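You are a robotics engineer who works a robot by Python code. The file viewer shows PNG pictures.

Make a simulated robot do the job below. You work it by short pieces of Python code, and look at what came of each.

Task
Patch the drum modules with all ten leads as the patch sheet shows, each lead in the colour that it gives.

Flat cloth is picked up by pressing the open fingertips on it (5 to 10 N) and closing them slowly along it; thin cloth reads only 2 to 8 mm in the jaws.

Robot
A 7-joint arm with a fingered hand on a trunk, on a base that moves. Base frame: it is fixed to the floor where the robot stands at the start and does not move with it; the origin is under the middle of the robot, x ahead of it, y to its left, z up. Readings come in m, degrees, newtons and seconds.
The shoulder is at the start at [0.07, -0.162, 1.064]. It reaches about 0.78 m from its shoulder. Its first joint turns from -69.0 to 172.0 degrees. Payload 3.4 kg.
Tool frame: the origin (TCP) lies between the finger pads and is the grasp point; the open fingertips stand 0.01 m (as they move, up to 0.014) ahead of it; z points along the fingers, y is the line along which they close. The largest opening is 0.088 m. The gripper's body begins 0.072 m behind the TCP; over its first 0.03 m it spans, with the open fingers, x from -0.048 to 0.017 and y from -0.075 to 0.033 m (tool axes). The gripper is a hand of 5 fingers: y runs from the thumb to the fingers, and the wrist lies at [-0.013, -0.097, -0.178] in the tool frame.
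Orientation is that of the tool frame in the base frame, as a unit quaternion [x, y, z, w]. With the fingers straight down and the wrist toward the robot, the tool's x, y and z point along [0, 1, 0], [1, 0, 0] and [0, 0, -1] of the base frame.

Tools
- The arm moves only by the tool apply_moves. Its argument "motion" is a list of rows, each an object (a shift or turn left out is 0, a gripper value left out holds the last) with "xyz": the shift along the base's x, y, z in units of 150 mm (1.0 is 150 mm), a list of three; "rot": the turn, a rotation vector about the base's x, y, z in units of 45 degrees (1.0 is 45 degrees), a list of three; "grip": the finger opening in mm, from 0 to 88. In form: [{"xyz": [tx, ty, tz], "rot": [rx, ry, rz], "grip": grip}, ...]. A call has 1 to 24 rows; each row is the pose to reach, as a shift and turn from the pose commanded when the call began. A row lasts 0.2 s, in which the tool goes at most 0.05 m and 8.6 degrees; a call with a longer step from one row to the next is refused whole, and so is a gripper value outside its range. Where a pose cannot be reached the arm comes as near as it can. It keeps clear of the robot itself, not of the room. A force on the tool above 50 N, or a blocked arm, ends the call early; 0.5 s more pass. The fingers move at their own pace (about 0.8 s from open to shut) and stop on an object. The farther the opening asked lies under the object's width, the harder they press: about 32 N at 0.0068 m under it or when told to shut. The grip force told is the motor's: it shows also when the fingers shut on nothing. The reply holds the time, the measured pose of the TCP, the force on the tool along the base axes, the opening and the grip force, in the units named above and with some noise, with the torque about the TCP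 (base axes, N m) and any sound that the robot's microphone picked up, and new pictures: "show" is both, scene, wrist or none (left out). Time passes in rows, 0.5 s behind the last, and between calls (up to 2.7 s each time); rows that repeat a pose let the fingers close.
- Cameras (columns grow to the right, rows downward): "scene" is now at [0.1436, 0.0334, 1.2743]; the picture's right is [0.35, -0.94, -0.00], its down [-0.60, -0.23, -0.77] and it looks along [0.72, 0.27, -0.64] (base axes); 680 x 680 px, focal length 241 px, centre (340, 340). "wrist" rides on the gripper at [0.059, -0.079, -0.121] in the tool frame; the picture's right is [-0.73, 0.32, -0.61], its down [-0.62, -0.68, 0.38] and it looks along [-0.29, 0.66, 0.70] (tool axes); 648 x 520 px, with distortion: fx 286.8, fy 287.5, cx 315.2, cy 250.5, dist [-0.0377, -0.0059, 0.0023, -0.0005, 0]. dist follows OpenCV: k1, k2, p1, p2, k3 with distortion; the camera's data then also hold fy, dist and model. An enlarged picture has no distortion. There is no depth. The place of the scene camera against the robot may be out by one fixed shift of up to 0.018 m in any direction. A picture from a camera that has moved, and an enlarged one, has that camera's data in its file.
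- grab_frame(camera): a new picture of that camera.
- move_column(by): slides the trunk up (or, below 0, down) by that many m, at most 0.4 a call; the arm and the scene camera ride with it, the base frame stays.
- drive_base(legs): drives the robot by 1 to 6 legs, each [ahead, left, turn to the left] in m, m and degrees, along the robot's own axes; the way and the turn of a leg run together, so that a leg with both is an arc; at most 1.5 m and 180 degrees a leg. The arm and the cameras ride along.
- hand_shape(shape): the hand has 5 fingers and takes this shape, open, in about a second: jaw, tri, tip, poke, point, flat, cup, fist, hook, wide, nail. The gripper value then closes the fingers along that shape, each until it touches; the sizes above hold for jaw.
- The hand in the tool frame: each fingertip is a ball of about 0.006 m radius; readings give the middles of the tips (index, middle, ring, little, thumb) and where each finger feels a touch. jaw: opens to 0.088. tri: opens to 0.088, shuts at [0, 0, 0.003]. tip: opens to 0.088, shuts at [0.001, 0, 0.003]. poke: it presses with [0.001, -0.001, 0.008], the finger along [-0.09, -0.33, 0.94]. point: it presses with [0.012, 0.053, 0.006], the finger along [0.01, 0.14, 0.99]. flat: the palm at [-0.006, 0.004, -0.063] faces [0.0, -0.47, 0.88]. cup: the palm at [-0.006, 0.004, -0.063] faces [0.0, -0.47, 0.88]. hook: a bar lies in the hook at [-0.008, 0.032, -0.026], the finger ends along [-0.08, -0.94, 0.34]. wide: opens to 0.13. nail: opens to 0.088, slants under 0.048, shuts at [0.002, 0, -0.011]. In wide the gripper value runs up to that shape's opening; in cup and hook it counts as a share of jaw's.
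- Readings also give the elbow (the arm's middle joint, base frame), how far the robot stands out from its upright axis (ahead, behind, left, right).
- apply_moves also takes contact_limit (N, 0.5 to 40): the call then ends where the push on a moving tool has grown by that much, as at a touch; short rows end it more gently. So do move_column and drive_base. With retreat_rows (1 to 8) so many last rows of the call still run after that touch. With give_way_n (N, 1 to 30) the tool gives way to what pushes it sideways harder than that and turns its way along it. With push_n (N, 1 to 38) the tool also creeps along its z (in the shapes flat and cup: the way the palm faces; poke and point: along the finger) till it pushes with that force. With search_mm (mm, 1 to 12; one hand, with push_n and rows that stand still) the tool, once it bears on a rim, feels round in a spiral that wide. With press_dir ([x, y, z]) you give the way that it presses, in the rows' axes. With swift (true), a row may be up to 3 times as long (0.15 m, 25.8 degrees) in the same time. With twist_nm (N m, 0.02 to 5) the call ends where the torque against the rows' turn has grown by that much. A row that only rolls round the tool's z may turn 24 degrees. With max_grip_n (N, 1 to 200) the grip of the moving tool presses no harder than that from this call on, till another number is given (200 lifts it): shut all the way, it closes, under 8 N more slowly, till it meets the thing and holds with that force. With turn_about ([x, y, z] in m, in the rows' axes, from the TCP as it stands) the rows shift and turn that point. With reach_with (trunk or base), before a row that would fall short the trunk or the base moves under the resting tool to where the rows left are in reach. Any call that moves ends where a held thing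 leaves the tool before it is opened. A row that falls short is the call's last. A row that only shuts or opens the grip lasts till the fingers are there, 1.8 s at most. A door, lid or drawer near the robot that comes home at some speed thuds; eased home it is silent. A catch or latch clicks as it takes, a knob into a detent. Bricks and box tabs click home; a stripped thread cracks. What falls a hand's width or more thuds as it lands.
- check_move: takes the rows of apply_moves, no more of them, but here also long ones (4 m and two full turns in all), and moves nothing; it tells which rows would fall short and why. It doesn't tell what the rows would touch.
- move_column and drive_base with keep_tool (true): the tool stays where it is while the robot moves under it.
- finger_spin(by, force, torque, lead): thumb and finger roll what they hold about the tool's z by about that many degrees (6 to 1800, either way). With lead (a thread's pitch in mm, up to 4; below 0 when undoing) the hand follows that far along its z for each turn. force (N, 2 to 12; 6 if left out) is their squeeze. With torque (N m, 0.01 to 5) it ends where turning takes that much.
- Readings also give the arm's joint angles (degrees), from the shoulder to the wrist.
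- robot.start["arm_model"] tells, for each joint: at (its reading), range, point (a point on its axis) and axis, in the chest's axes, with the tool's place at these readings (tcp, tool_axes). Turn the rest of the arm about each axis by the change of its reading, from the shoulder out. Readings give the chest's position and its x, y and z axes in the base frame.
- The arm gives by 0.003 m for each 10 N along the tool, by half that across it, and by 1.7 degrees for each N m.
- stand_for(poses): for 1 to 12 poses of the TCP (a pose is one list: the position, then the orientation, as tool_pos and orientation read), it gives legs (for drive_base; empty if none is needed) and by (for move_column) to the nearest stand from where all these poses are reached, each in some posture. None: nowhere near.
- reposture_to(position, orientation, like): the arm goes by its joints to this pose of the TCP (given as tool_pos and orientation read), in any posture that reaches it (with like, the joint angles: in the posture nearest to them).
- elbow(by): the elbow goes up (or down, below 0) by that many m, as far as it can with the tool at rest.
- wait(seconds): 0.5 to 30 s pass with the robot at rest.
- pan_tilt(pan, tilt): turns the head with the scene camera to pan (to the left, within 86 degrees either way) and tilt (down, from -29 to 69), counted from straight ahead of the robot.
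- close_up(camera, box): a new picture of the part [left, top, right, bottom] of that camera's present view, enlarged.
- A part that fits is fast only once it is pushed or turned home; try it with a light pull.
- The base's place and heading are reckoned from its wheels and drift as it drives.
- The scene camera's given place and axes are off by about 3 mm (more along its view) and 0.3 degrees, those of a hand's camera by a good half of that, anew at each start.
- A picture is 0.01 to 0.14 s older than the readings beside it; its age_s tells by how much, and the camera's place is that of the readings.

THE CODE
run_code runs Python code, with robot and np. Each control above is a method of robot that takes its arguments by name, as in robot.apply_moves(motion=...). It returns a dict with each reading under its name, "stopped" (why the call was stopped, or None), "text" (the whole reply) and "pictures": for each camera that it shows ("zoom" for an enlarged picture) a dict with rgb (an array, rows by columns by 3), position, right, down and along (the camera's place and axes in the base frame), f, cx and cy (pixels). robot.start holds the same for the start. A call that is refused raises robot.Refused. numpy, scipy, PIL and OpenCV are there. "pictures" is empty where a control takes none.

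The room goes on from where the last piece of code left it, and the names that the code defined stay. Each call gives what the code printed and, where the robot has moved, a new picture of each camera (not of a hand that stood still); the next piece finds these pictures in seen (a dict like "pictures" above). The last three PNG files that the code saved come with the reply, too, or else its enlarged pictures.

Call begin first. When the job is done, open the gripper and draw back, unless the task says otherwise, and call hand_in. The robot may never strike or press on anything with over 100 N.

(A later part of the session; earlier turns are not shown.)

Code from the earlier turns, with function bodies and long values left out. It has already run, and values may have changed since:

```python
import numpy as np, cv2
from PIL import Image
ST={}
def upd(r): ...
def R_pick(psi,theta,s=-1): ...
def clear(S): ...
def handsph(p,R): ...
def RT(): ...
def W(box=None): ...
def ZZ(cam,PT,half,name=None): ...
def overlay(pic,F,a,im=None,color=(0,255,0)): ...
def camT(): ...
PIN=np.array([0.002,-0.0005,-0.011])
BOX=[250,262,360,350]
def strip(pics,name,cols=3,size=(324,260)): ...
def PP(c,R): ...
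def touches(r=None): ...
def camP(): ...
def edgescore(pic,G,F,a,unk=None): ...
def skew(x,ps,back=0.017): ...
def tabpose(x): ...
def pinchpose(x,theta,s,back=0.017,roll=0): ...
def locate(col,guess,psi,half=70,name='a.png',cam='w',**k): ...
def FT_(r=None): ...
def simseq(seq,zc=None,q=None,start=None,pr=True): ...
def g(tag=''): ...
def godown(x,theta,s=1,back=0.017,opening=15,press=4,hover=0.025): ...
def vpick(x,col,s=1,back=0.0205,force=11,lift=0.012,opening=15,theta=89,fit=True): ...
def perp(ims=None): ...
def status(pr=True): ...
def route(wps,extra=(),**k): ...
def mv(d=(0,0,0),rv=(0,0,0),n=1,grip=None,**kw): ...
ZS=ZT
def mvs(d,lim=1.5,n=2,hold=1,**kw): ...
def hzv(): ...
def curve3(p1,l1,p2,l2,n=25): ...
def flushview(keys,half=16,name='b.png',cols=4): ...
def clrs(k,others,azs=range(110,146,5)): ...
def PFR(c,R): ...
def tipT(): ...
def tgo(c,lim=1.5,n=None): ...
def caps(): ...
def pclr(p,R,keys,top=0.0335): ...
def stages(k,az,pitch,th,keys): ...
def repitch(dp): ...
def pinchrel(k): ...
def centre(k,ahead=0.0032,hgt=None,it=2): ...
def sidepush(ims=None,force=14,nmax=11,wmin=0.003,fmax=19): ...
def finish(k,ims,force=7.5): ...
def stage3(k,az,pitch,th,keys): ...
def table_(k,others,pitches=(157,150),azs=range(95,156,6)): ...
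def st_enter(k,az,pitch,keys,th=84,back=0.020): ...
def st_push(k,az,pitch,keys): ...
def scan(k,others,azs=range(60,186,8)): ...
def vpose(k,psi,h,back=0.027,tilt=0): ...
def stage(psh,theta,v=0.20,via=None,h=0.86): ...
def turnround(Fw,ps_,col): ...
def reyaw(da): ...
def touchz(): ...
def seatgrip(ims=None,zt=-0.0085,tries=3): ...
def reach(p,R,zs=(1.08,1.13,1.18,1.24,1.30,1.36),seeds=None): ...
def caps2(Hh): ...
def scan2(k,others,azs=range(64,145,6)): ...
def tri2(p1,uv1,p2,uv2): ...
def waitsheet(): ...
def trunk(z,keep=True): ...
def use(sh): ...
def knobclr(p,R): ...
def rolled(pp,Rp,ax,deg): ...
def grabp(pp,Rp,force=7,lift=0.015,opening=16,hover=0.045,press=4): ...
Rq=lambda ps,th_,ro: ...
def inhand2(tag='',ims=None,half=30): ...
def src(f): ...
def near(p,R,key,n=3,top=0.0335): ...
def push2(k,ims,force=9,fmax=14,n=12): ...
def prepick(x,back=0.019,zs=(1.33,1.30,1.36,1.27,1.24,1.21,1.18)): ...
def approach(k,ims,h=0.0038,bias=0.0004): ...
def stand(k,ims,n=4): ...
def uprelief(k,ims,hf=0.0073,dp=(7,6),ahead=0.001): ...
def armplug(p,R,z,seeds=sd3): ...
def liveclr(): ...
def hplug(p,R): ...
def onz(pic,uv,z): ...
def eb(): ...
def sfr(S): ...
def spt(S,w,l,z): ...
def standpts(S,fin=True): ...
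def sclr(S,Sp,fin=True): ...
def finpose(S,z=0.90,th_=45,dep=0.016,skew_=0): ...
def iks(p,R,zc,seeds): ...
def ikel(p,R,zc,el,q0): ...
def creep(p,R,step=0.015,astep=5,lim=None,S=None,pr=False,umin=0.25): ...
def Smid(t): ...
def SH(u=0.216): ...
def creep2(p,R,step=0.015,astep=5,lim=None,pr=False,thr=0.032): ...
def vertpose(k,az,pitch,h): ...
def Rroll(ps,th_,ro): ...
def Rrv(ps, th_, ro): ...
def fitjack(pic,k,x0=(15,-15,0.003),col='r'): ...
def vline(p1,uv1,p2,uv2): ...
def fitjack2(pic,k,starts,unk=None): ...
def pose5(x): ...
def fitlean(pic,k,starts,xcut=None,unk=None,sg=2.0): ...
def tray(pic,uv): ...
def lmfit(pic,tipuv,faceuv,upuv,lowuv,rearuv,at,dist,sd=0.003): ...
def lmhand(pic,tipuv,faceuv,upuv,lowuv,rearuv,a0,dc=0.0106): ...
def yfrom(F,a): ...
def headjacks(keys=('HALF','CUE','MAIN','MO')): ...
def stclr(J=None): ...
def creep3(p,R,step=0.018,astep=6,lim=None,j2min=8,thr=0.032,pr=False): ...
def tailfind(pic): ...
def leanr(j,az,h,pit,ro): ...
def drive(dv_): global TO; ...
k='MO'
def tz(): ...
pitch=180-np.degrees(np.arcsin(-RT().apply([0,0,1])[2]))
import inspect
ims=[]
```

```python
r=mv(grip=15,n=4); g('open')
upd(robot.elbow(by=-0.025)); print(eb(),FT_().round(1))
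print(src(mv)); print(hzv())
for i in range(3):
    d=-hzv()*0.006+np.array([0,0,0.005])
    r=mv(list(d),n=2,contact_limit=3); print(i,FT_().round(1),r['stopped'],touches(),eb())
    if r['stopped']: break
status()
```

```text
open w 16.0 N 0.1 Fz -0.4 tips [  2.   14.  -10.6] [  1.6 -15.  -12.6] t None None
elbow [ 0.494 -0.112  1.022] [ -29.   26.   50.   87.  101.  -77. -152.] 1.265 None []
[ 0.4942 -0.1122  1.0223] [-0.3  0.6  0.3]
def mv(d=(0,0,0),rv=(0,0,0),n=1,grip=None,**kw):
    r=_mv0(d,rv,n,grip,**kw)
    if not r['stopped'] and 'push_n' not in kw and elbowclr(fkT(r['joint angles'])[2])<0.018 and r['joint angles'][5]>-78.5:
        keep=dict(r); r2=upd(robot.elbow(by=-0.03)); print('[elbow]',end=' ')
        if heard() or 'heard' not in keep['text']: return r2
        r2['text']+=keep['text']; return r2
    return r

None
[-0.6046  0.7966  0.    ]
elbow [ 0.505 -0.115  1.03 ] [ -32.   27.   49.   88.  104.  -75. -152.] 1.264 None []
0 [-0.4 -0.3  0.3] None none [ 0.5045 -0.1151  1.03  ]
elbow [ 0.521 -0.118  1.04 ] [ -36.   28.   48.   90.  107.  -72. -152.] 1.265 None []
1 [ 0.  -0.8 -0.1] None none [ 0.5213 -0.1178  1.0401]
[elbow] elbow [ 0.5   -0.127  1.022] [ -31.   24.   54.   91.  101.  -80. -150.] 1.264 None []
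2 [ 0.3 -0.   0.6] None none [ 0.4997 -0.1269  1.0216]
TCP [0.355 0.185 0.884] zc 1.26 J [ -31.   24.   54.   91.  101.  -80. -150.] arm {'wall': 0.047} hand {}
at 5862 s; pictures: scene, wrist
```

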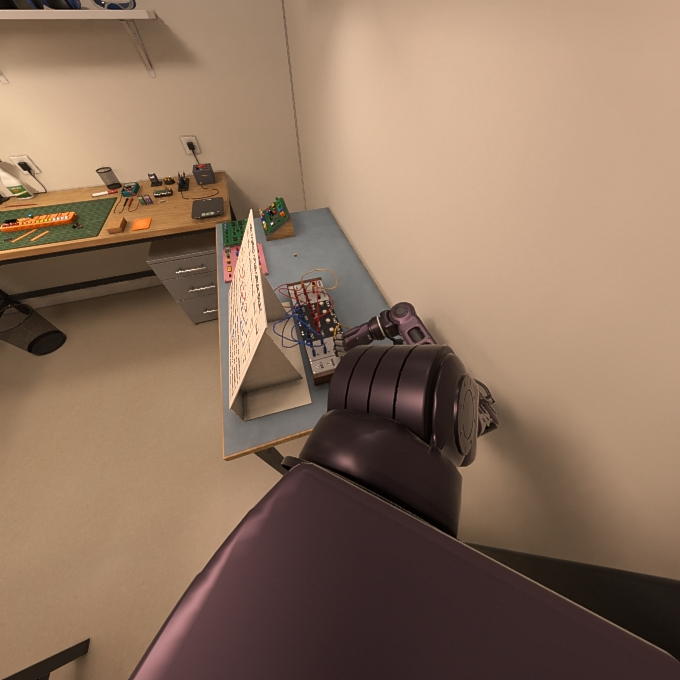

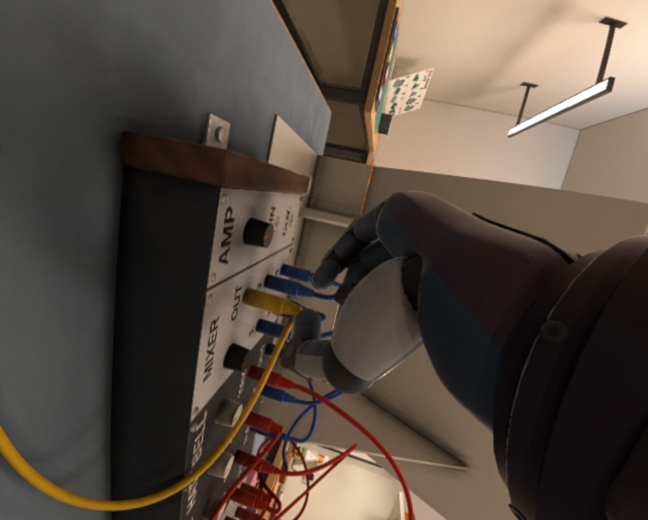

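```python
for i in range(4):
    r=mv([0.001,-0.004,0.012],n=2,contact_limit=3); print(i,FT_().round(1),r['stopped'],touches(),eb())
    if r['stopped']: break
status()
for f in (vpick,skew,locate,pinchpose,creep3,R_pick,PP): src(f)
```

```text
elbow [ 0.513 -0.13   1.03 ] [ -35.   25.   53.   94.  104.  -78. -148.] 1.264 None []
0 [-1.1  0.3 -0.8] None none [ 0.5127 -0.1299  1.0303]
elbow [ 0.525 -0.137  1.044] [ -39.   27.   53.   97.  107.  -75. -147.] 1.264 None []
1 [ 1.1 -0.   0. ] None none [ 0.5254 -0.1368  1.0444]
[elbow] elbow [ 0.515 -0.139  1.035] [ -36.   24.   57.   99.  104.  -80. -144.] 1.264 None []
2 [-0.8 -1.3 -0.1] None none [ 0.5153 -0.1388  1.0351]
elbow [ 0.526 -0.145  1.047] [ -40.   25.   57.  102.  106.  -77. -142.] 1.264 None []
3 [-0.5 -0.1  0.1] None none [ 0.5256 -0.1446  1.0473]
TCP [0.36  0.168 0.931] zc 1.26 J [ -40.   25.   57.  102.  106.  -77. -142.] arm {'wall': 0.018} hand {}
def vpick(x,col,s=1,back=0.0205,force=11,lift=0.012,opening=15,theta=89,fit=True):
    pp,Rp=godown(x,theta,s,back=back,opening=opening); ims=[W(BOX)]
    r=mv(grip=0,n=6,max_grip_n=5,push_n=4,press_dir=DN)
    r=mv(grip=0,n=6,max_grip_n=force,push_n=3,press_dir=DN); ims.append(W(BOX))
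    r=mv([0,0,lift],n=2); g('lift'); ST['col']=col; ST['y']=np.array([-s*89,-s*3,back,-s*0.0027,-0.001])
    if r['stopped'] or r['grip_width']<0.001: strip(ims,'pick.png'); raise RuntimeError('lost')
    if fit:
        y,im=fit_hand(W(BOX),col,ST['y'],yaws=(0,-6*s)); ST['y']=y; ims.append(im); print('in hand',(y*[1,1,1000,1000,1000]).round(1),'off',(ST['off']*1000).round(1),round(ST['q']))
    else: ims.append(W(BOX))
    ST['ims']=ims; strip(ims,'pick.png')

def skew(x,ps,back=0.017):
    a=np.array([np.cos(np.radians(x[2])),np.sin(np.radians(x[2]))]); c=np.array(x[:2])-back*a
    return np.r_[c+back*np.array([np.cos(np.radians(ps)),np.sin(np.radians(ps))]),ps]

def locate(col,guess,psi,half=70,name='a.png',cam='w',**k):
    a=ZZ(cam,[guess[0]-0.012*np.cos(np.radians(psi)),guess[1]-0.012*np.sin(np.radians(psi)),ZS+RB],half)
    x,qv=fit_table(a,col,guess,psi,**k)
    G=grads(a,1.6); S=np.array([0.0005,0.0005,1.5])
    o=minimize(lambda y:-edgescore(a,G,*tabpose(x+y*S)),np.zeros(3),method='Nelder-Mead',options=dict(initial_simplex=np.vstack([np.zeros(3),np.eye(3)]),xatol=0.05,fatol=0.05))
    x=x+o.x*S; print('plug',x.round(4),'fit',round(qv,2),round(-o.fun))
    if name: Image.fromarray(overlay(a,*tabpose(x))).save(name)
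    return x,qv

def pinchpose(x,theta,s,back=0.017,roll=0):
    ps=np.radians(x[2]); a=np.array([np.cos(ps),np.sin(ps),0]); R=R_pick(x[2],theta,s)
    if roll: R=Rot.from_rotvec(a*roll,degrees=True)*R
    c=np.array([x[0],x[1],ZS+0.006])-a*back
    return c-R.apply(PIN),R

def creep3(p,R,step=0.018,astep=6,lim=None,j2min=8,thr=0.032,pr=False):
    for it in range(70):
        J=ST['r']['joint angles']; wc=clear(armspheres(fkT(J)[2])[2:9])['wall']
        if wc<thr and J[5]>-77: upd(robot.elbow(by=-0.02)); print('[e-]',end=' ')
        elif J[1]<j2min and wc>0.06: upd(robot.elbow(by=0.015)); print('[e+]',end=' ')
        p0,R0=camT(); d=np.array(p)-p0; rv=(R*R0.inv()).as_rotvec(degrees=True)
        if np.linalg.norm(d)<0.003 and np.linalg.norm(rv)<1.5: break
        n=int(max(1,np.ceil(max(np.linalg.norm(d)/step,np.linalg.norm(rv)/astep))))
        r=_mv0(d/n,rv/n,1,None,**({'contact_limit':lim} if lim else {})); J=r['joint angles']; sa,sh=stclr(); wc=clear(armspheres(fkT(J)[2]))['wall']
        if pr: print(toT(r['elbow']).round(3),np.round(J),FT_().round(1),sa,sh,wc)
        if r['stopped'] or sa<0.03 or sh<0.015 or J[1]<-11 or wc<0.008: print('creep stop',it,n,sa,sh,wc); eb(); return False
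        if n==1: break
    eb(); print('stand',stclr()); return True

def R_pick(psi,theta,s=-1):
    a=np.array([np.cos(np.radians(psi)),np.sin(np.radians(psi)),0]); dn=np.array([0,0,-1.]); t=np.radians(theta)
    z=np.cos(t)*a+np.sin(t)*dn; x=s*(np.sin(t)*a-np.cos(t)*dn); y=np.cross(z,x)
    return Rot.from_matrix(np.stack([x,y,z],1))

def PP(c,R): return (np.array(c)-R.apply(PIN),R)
at 5867 s; pictures: scene, wrist
```

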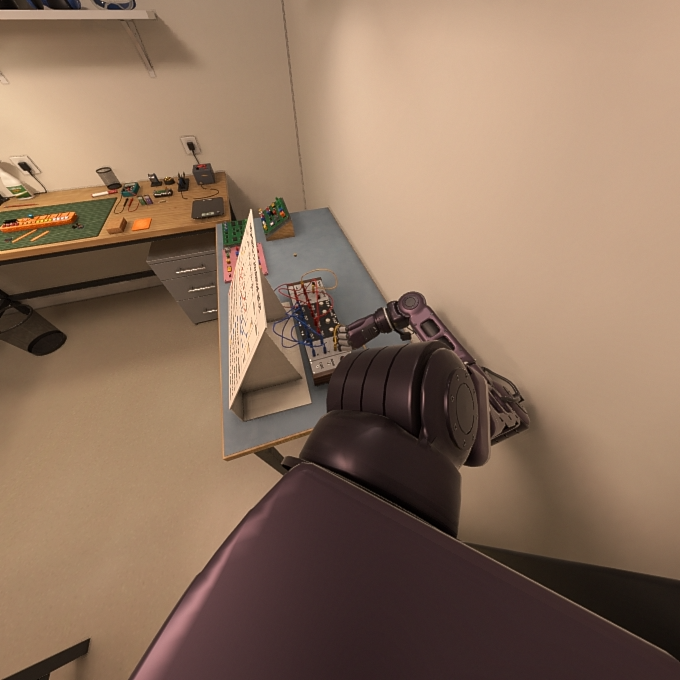

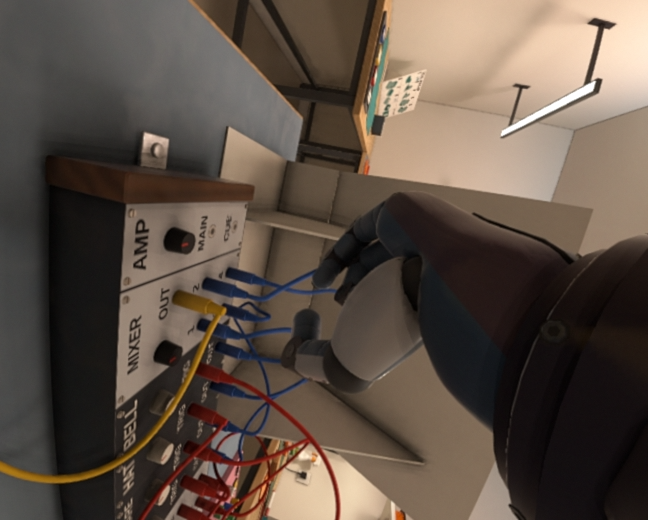

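```python
p0,R0=camT()
for s in (1,-1): print(s,np.degrees((R_pick(-54,143,s)*R0.inv()).magnitude()))
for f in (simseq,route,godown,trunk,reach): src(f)
print(PIN)
```

```text
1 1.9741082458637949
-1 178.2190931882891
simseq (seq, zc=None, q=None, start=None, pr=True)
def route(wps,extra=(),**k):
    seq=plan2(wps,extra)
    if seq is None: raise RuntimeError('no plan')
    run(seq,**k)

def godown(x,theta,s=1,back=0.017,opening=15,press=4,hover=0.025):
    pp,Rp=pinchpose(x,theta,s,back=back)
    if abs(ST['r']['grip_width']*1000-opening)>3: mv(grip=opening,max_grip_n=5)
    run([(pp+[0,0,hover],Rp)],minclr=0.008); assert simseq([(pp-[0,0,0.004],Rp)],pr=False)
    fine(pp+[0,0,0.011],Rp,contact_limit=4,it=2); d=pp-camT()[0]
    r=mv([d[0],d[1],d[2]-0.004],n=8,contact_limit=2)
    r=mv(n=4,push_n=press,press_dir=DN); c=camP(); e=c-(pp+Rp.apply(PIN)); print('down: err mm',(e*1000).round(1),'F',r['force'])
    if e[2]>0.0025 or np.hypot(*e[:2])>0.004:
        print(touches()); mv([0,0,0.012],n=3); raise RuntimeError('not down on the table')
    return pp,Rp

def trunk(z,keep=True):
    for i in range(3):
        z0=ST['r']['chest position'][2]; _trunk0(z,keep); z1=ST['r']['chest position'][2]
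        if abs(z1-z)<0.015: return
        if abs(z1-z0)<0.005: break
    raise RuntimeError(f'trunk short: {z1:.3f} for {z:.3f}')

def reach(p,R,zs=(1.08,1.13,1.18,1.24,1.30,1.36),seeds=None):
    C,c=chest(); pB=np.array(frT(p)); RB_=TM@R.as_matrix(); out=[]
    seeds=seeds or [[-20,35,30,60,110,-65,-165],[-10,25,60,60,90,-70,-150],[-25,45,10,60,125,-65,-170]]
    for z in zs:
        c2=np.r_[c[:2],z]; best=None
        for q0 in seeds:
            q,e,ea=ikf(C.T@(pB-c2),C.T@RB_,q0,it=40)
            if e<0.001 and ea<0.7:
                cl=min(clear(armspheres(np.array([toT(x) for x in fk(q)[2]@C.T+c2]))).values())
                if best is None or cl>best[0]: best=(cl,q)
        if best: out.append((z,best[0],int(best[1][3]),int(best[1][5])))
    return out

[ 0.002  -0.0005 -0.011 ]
at 5867 s; pictures: none, as the robot has not moved
```

```python
upd(robot.move_column(by=0.04)); eb()
ok=creep3(*PP([0.385,0.15,0.965],R_pick(-72,138,1)),lim=None)
if ok: ok=creep3(*PP([0.42,0.14,0.955],R_pick(-92,122,1)))
status()
```

```text
elbow [ 0.529 -0.149  1.084] [ -40.   25.   57.  102.  106.  -77. -143.] 1.303 None []
creep stop 0 4 0.221 0.135 0.007
elbow [ 0.539 -0.159  1.098] [ -44.   25.   56.  105.  107.  -70. -140.] 1.305 None []
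TCP [0.365 0.164 0.969] zc 1.3 J [ -44.   25.   56.  105.  107.  -70. -140.] arm {'wall': 0.007} hand {}
at 5869 s; pictures: scene, wrist
```

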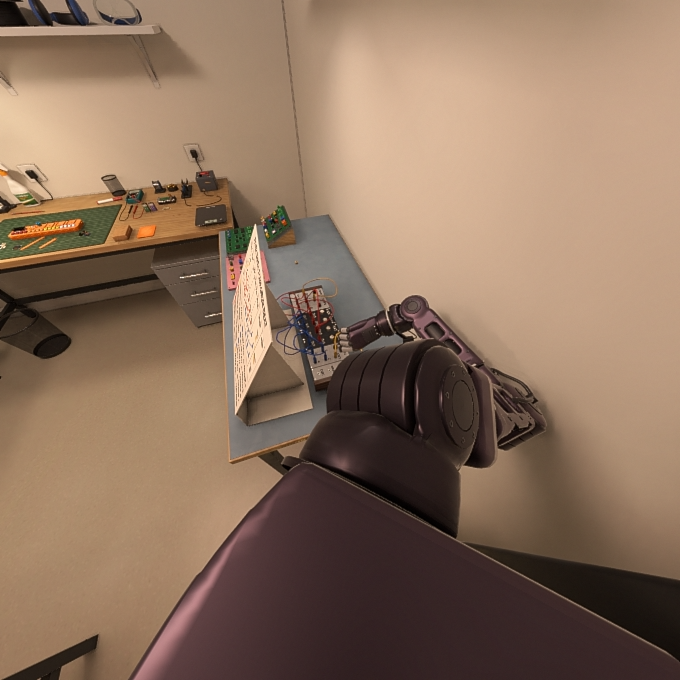

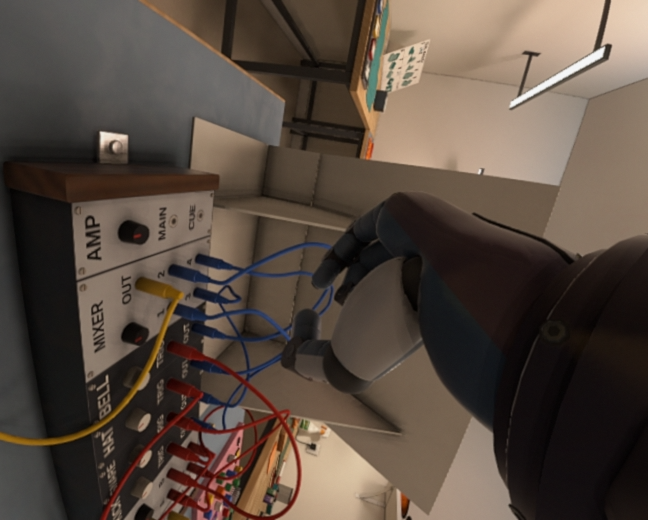

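```python
upd(robot.elbow(by=-0.04)); eb()
ok=creep3(*PP([0.385,0.15,0.955],R_pick(-72,138,1)),lim=None,thr=0.04)
if ok: ok=creep3(*PP([0.42,0.14,0.945],R_pick(-92,122,1)),thr=0.04)
if ok: ok=creep3(*PP([0.445,0.135,0.925],R_pick(-106,103,1)),thr=0.04)
status()
```

```text
elbow [ 0.509 -0.157  1.072] [ -36.   20.   61.  104.  100.  -80. -138.] 1.305 None []
[e-] elbow [ 0.513 -0.195  1.074] [ -41.   16.   58.  110.   94.  -67. -129.] 1.305 None []
stand (0.221, 0.137)
[e-] [e-] [e-] elbow [ 0.519 -0.201  1.086] [-44.  16.  60. 114.  80. -66. -99.] 1.305 None []
stand (0.221, 0.161)
[e-] [e-] [e-] elbow [ 0.512 -0.178  1.074] [-39.  18.  63. 106.  75. -77. -80.] 1.305 None []
stand (0.221, 0.186)
TCP [0.448 0.137 0.913] zc 1.3 J [-39.  18.  63. 106.  75. -77. -80.] arm {'wall': 0.032} hand {}
at 5882 s; pictures: scene, wrist
```

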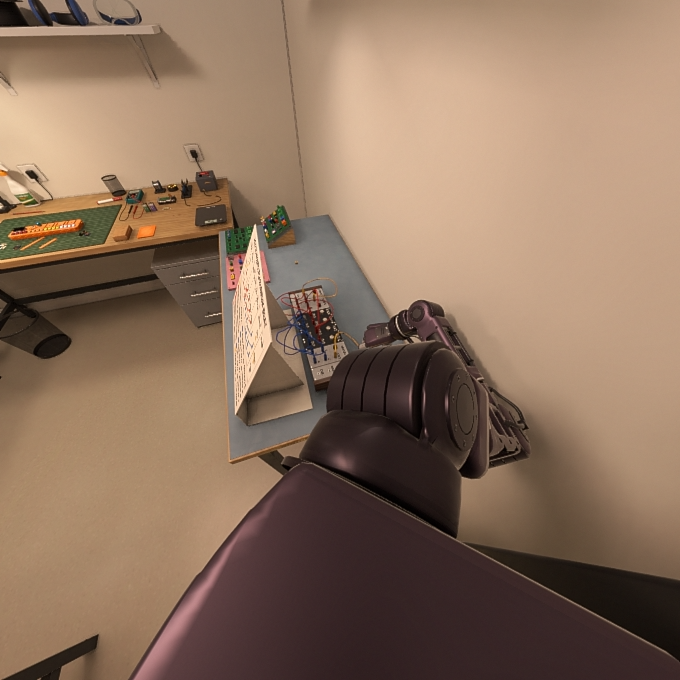

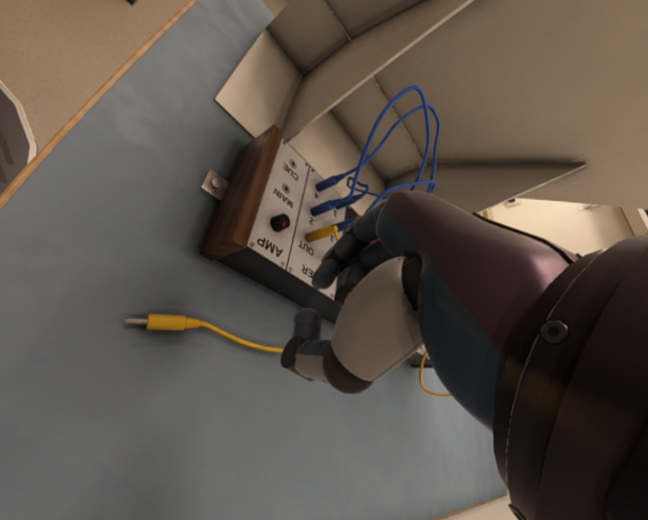

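```python
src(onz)
w=seen['wrist']
try:
    a=onz(w,147,322,ZS+0.004); b=onz(w,187,323,ZS+0.004)
except Exception as e:
    print(e); a=onz(w,(147,322),ZS+0.004); b=onz(w,(187,323),ZS+0.004)
print(a,b); a=np.array(a); b=np.array(b)
psi=np.degrees(np.arctan2(*(a-b)[1::-1])); print(psi)
x,qv=locate('y',a[:2],psi)
```

```text
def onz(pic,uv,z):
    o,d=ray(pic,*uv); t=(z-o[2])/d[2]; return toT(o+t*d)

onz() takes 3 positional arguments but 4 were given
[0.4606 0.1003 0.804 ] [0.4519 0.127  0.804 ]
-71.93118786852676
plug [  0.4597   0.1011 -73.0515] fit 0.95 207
at 5882 s; pictures: a.png
```

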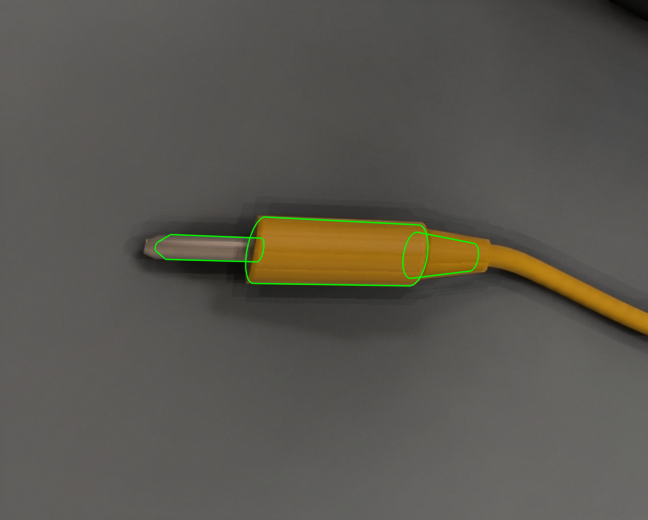

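```python
X0=x.copy()
for ps in (-75,-85,-95,-105):
    for theta in (84,90):
        xs=skew(x,ps,back=0.0195); pp,Rp=pinchpose(xs,theta,1,back=0.0195)
        print(ps,theta,reach(pp,Rp,zs=(1.18,1.24,1.30,1.34),seeds=[ST['r']['joint angles']]))
import builtins
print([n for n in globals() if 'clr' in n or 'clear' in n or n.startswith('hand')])
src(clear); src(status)
```

```text
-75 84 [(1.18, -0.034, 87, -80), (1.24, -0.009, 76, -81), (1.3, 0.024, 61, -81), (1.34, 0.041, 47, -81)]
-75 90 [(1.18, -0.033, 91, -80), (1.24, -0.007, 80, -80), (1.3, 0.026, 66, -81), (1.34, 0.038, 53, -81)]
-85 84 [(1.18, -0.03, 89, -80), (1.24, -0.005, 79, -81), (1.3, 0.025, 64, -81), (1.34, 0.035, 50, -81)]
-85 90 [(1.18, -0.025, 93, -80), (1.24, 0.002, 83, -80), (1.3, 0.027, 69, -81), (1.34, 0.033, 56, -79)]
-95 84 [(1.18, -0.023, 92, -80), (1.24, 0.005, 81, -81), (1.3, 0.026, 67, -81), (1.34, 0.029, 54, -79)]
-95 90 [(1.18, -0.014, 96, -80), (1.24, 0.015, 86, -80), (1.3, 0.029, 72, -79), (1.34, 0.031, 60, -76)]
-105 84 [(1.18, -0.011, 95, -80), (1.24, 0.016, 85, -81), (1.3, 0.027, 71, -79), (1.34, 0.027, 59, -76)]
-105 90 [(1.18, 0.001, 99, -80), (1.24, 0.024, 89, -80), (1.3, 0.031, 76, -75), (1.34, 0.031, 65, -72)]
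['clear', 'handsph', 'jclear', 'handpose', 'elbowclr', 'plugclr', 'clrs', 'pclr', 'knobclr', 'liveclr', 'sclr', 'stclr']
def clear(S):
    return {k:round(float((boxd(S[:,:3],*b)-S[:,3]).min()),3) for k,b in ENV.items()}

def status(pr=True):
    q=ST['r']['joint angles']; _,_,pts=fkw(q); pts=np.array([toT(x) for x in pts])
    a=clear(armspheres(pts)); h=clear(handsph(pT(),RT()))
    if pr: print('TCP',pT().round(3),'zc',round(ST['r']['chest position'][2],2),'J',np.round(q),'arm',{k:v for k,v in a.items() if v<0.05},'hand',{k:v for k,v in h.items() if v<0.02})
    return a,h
at 5882 s; pictures: none, as the robot has not moved
```

```python
upd(robot.move_column(by=0.03)); eb()
xs=skew(x,-90,back=0.0195); pp,Rp=pinchpose(xs,84,1,back=0.0195)
ok=creep3(pp+[0,0,0.06],Rp,thr=0.03)
status()
x2,qv=locate('y',x[:2],x[2])
```

```text
elbow [ 0.515 -0.177  1.105] [-39.  18.  63. 106.  76. -77. -80.] 1.334 None []
[e-] creep stop 3 3 0.231 0.192 0.006
elbow [ 0.536 -0.13   1.131] [-41.  30.  50.  87.  86. -77. -90.] 1.334 None []
TCP [0.454 0.125 0.886] zc 1.33 J [-41.  30.  50.  87.  86. -77. -90.] arm {'wall': 0.006} hand {}
plug [  0.4609   0.0999 -70.9476] fit 0.95 218
at 5887 s; pictures: scene, wrist, a.png
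```

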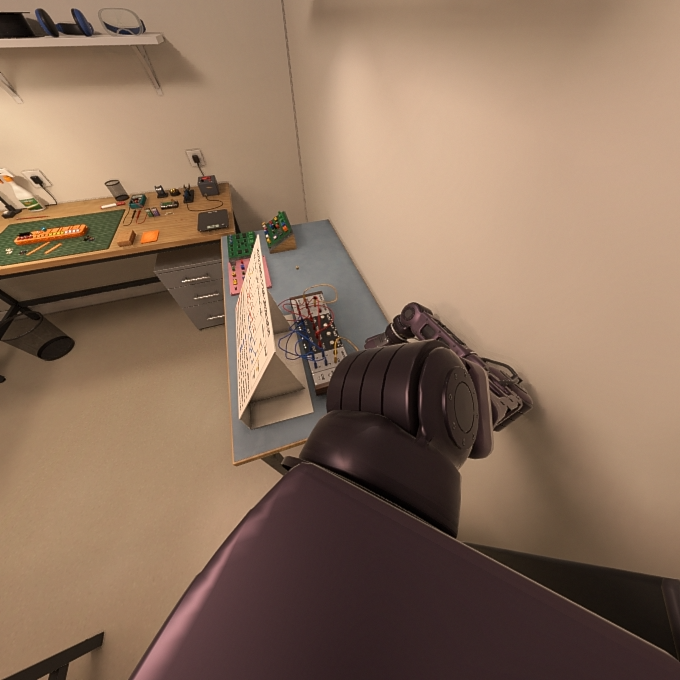

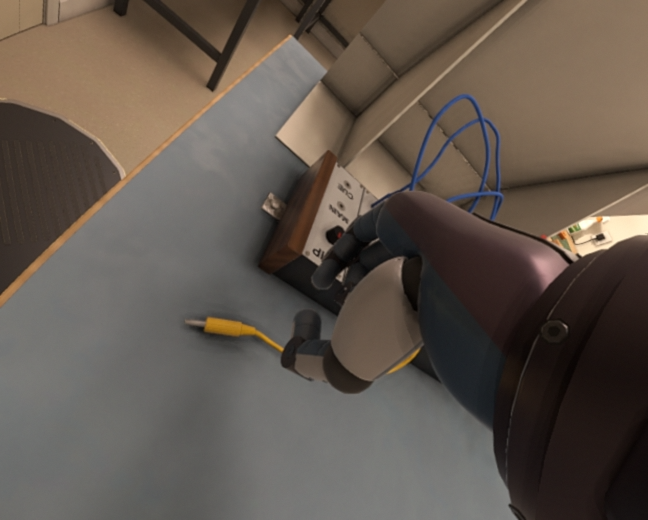

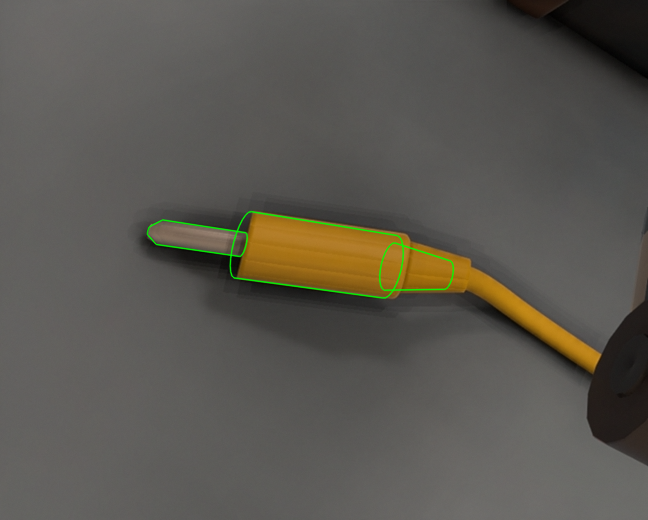

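```python
x=np.array([0.4603,0.1009,-72.0])
upd(robot.elbow(by=-0.03)); eb()
xs=skew(x,-92,back=0.0195); pp,Rp=pinchpose(xs,84,1,back=0.0195)
print(reach(pp,Rp,zs=(1.26,1.30,1.335,1.36),seeds=[ST['r']['joint angles']]))
print(clear(handsph(pp,Rp)))
print(simseq([(pp+[0,0,0.025],Rp),(pp-[0,0,0.004],Rp)]))
status()
```

```text
elbow [ 0.531 -0.13   1.124] [-40.  29.  51.  86.  84. -79. -90.] 1.334 None []
[(1.26, 0.012, 76, -80), (1.3, 0.024, 66, -80), (1.335, 0.03, 55, -78), (1.36, 0.03, 44, -76)]
{'wall': 0.018, 'table': -0.001, 'case': 0.01, 'sheet': 0.213, 'lamp': 0.674, 'fin': 0.173, 'foot': 0.307}
[0.454 0.12  0.82 ] [ -29.   33.   42.   64.   84.  -80. -102.] err 0.0000 arm {'wall': 0.016} hand {'wall': 0.018, 'table': 0.024, 'case': 0.011}
[0.454 0.12  0.791] [ -24.   34.   39.   54.   83.  -78. -108.] err 0.0000 arm {'wall': 0.028} hand {'wall': 0.018, 'table': -0.005, 'case': 0.01}
True
TCP [0.454 0.127 0.887] zc 1.33 J [-40.  29.  51.  86.  84. -79. -90.] arm {'wall': 0.013} hand {}
at 5887 s; pictures: scene, wrist
```

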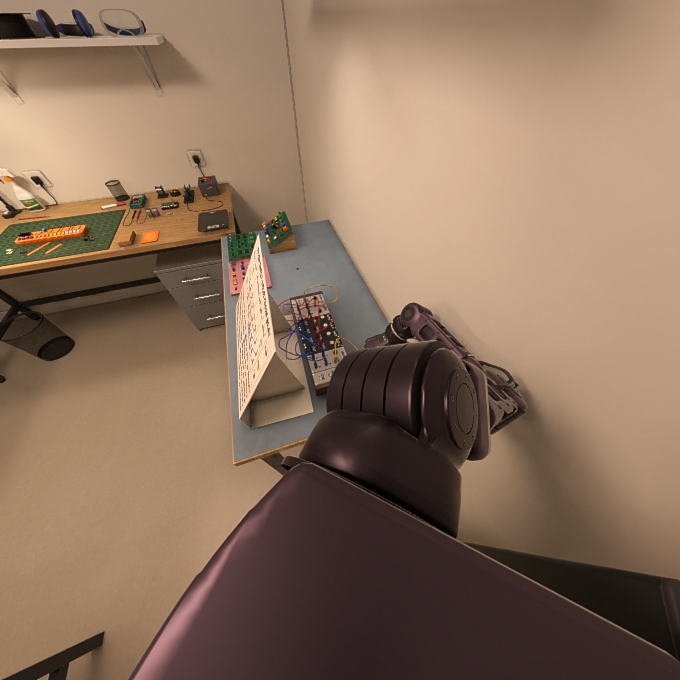

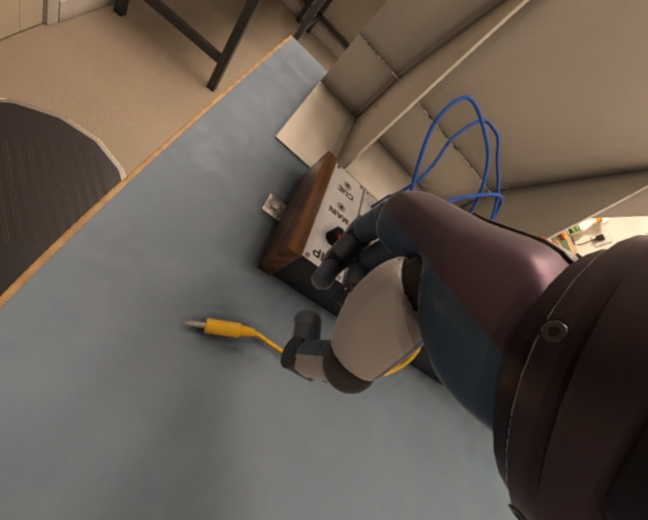

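```python
ok=creep3(pp+[0,0,0.027],Rp,thr=0.03,step=0.012,lim=5,pr=True)
status()
x3,qv=locate('y',x[:2],x[2])
```

```text
[ 0.53  -0.119  1.125] [-39.  30.  49.  83.  86. -78. -91.] [ 0.1 -0.6 -0.2] 0.229 0.188 0.012
[ 0.531 -0.115  1.124] [-39.  32.  46.  80.  87. -77. -94.] [-0.5 -0.1 -0.2] 0.229 0.188 0.013
[e-] [ 0.523 -0.112  1.119] [-36.  31.  47.  77.  85. -79. -95.] [ 0.5  0.6 -0.3] 0.226 0.186 0.02
[ 0.522 -0.105  1.117] [-36.  33.  44.  74.  87. -77. -97.] [ 0.1 -0.   0.5] 0.225 0.185 0.019
[ 0.521 -0.092  1.118] [-34.  34.  40.  70.  89. -77. -99.] [0.7 0.4 0.7] 0.224 0.182 0.02
[e-] [ 0.516 -0.088  1.115] [ -32.   34.   40.   66.   88.  -78. -101.] [0.3 0.5 0.7] 0.22 0.185 0.021
elbow [ 0.516 -0.088  1.115] [ -32.   34.   40.   66.   88.  -78. -101.] 1.334 None []
stand (0.22, 0.185)
TCP [0.455 0.119 0.823] zc 1.33 J [ -32.   34.   40.   66.   88.  -78. -101.] arm {'wall': 0.021} hand {'wall': 0.017, 'case': 0.014}
plug [  0.4614   0.1012 -68.2007] fit 0.49 211
at 5894 s; pictures: scene, wrist, a.png
```

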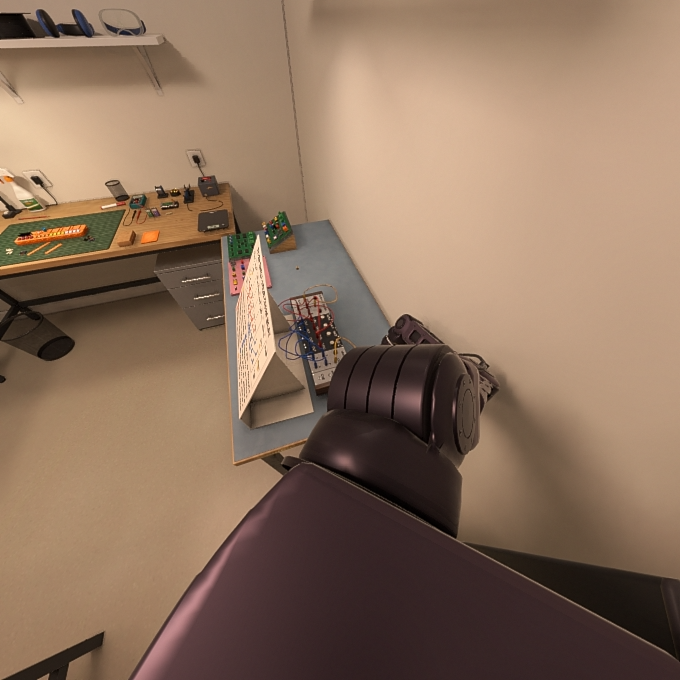

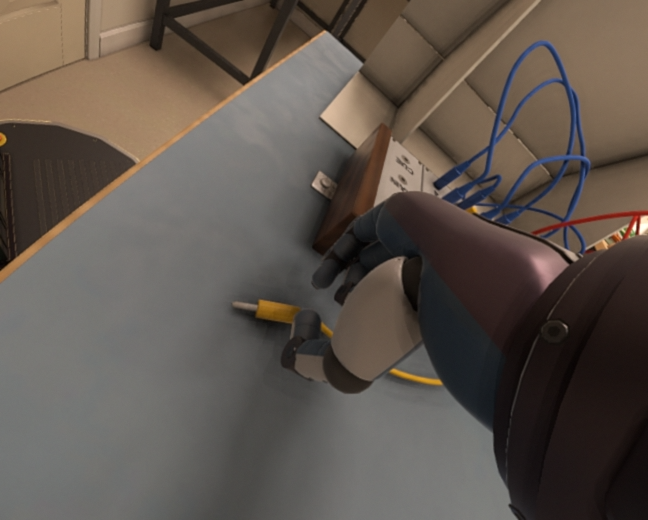

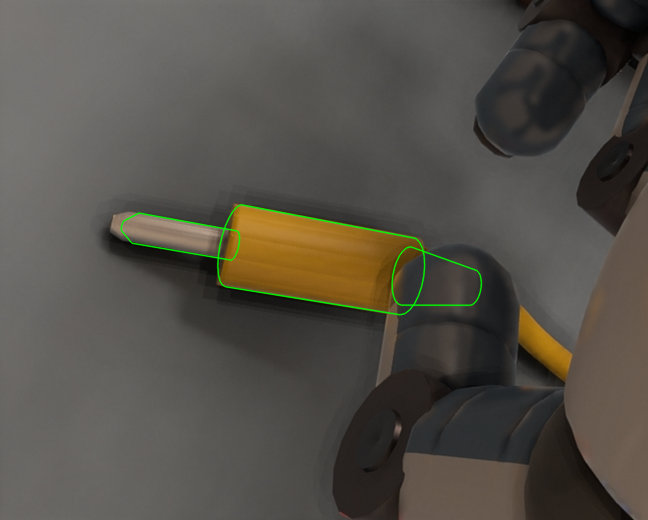

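```python
x=np.array([0.4611,0.1011,-70.0]); xs=skew(x,-91,back=0.0195)
vpick(xs,'y',back=0.0195,force=6,theta=84); eb(); status()
```

```text
TCP [0.453 0.12  0.82 ] zc 1.33 J [ -31.   35.   39.   65.   87.  -78. -101.] arm {'wall': 0.023} hand {'case': 0.011}
down: err mm [ 0.9  0.5 -0.7] F [1.0, -0.5, 4.8]
lift w 0.0 N 3.0 Fz -0.7 tips [  2.5   3.3 -10.8] [  2.6  -6.  -11.7] t None None
Traceback (most recent call last):
  File "code881", line 2, in <module>
    vpick(xs,'y',back=0.0195,force=6,theta=84); eb(); status()
    ~~~~~^^^^^^^^^^^^^^^^^^^^^^^^^^^^^^^^^^^^^
  File "code174", line 6, in vpick
    if r['stopped'] or r['grip_width']<0.001: strip(ims,'pick.png'); raise RuntimeError('lost')
                                                                     ^^^^^^^^^^^^^^^^^^^^^^^^^^
RuntimeError: lost
at 5904 s; pictures: scene, wrist, pick.png
```

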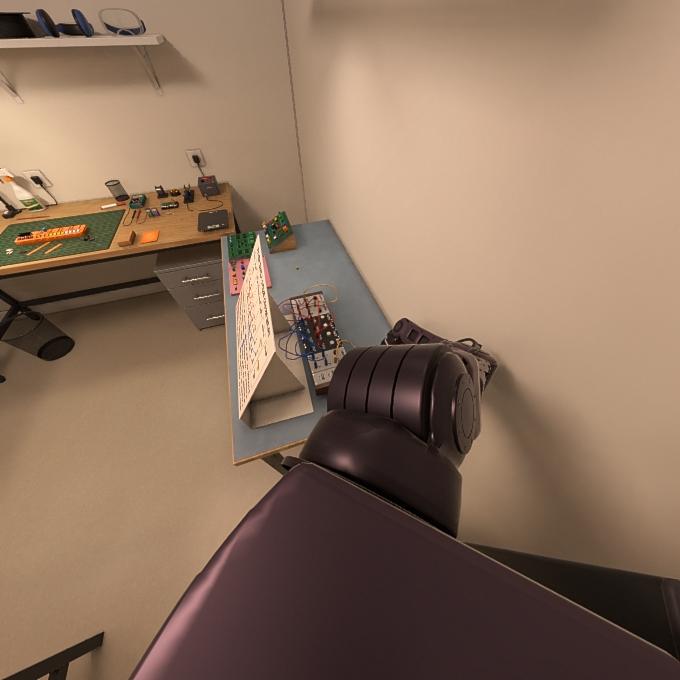

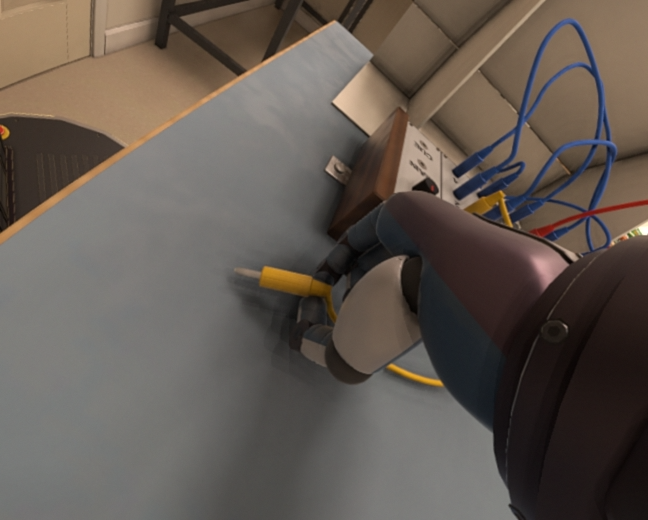

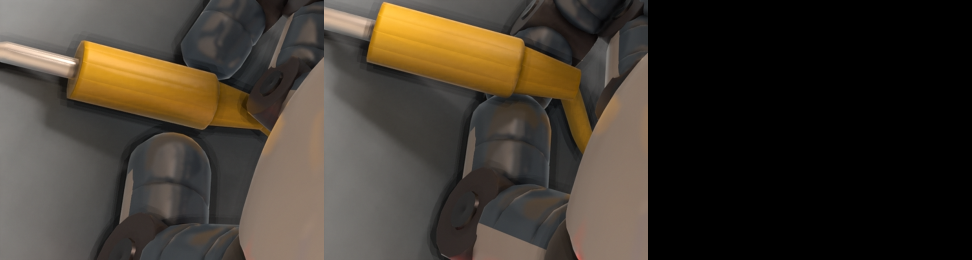

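```python
r=mv([0,0,-0.012],n=6,contact_limit=2); print(camP().round(4),FT_())
ims=[W(BOX)]
for gr in (5,9,13,18):
    r=mv(grip=gr,n=3,max_grip_n=4); ims.append(W(BOX))
g('open'); strip(ims,'a.png'); print(FT_())
```

```text
[0.4548 0.1201 0.8069] [ 0.0098  0.0995 -0.3   ]
open w 18.6 N 0.0 Fz -0.6 tips [ 1.8 14.9 -9.3] [  1.4 -14.7 -11.7] t None None
[ 0.2089  0.0799 -0.6   ]
at 5910 s; pictures: scene, wrist, a.png
```

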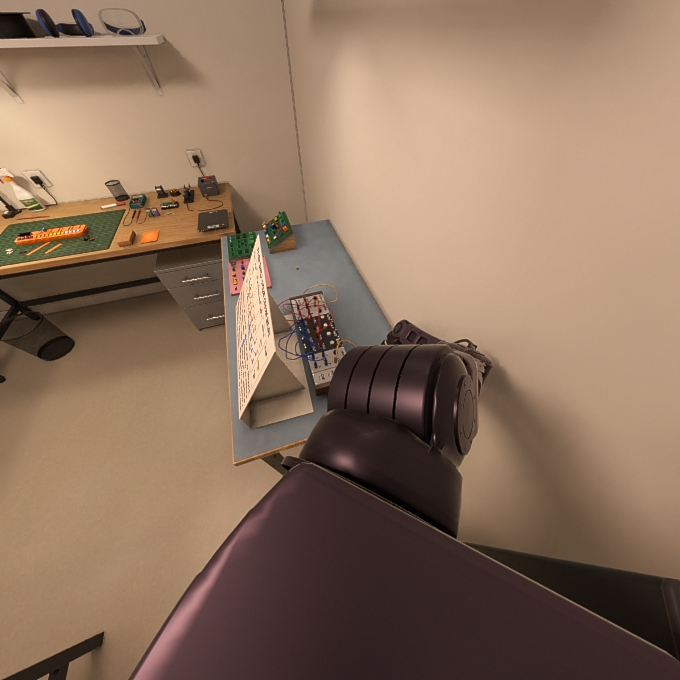

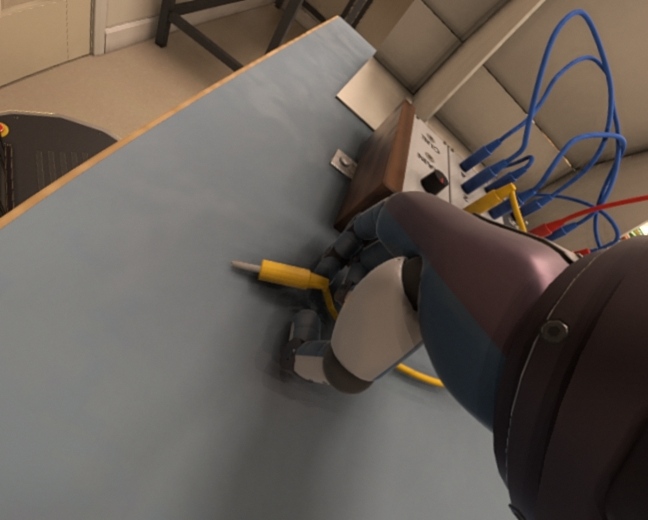

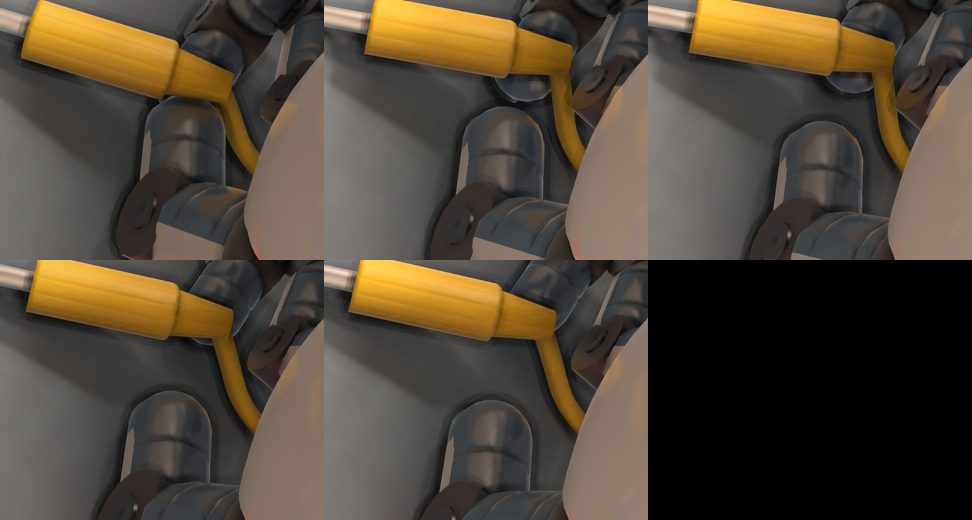

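```python
r=mv([-0.002,0,0.001],n=2,grip=25,contact_limit=3); ims=[W(BOX)]
for i in range(5):
    r=mv([0,0.001,0.006],n=2,contact_limit=2); ims.append(W(BOX)); print(FT_().round(1),touches())
strip(ims,'a.png'); status()
```

```text
[0.  0.1 0.2] none
[0.8 0.7 0.8] none
[elbow] [-0.1 -0.5 -0.5] none
[ 0.6  0.  -0.4] none
[ 0.1 -1.  -0.3] none
TCP [0.454 0.126 0.827] zc 1.33 J [ -33.   37.   37.   66.   91.  -76. -101.] arm {'wall': 0.021} hand {'wall': 0.018, 'case': 0.015}
at 5916 s; pictures: scene, wrist, a.png
```

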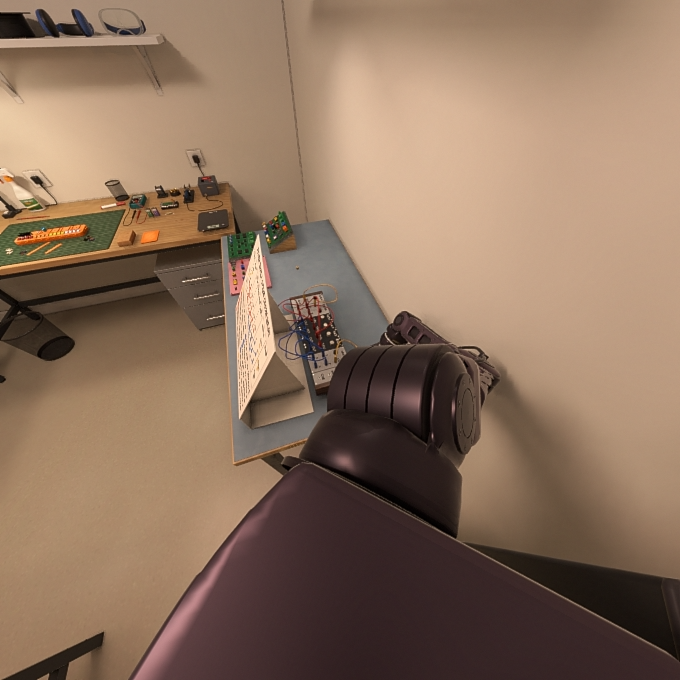

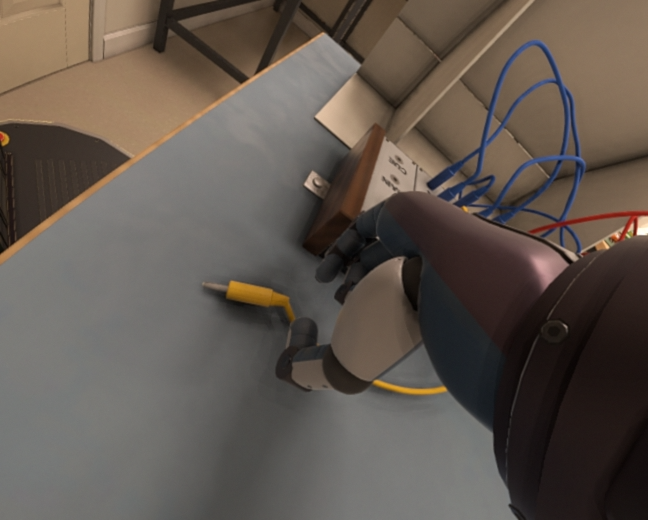

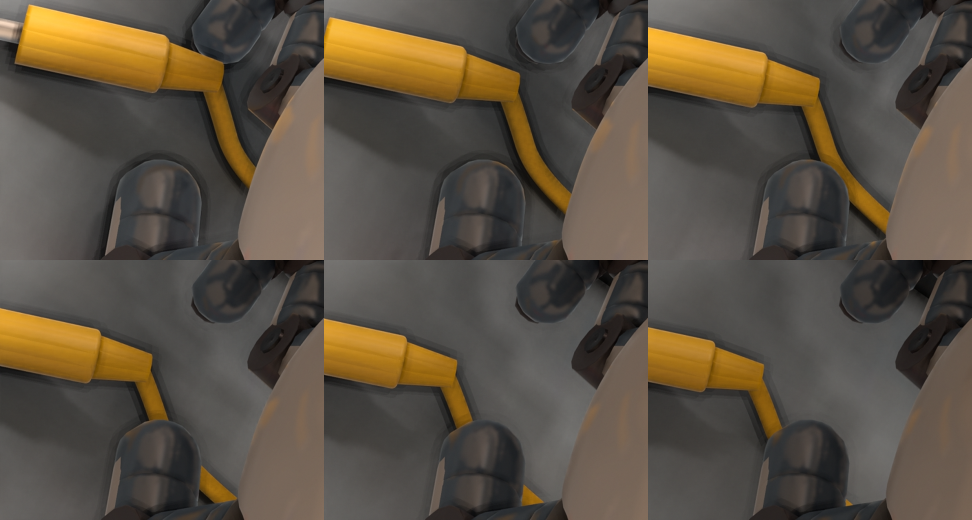

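```python
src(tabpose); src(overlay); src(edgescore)
A1=ZZ('w',[0.453,0.105,ZS+0.008],70,'a1.png')
r=mv([-0.005,-0.035,0.035],n=5,contact_limit=3); eb()
A2=ZZ('w',[0.453,0.105,ZS+0.008],70,'a2.png')
```

```text
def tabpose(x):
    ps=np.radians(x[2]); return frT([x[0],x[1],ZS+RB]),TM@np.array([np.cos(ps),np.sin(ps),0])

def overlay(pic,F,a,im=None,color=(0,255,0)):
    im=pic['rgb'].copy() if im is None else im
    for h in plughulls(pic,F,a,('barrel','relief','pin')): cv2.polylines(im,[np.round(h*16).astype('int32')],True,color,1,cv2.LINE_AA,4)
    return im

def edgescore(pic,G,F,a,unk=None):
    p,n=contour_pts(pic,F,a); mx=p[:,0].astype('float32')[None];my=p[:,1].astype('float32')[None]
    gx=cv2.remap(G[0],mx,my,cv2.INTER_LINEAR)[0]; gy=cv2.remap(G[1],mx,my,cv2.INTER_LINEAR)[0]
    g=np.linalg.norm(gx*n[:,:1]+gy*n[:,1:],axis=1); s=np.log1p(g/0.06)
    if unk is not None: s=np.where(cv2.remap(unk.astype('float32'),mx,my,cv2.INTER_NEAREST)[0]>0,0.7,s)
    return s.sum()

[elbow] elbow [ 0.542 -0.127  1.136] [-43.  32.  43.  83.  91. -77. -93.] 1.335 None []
at 5919 s; pictures: scene, wrist, a1.png, a2.png
```

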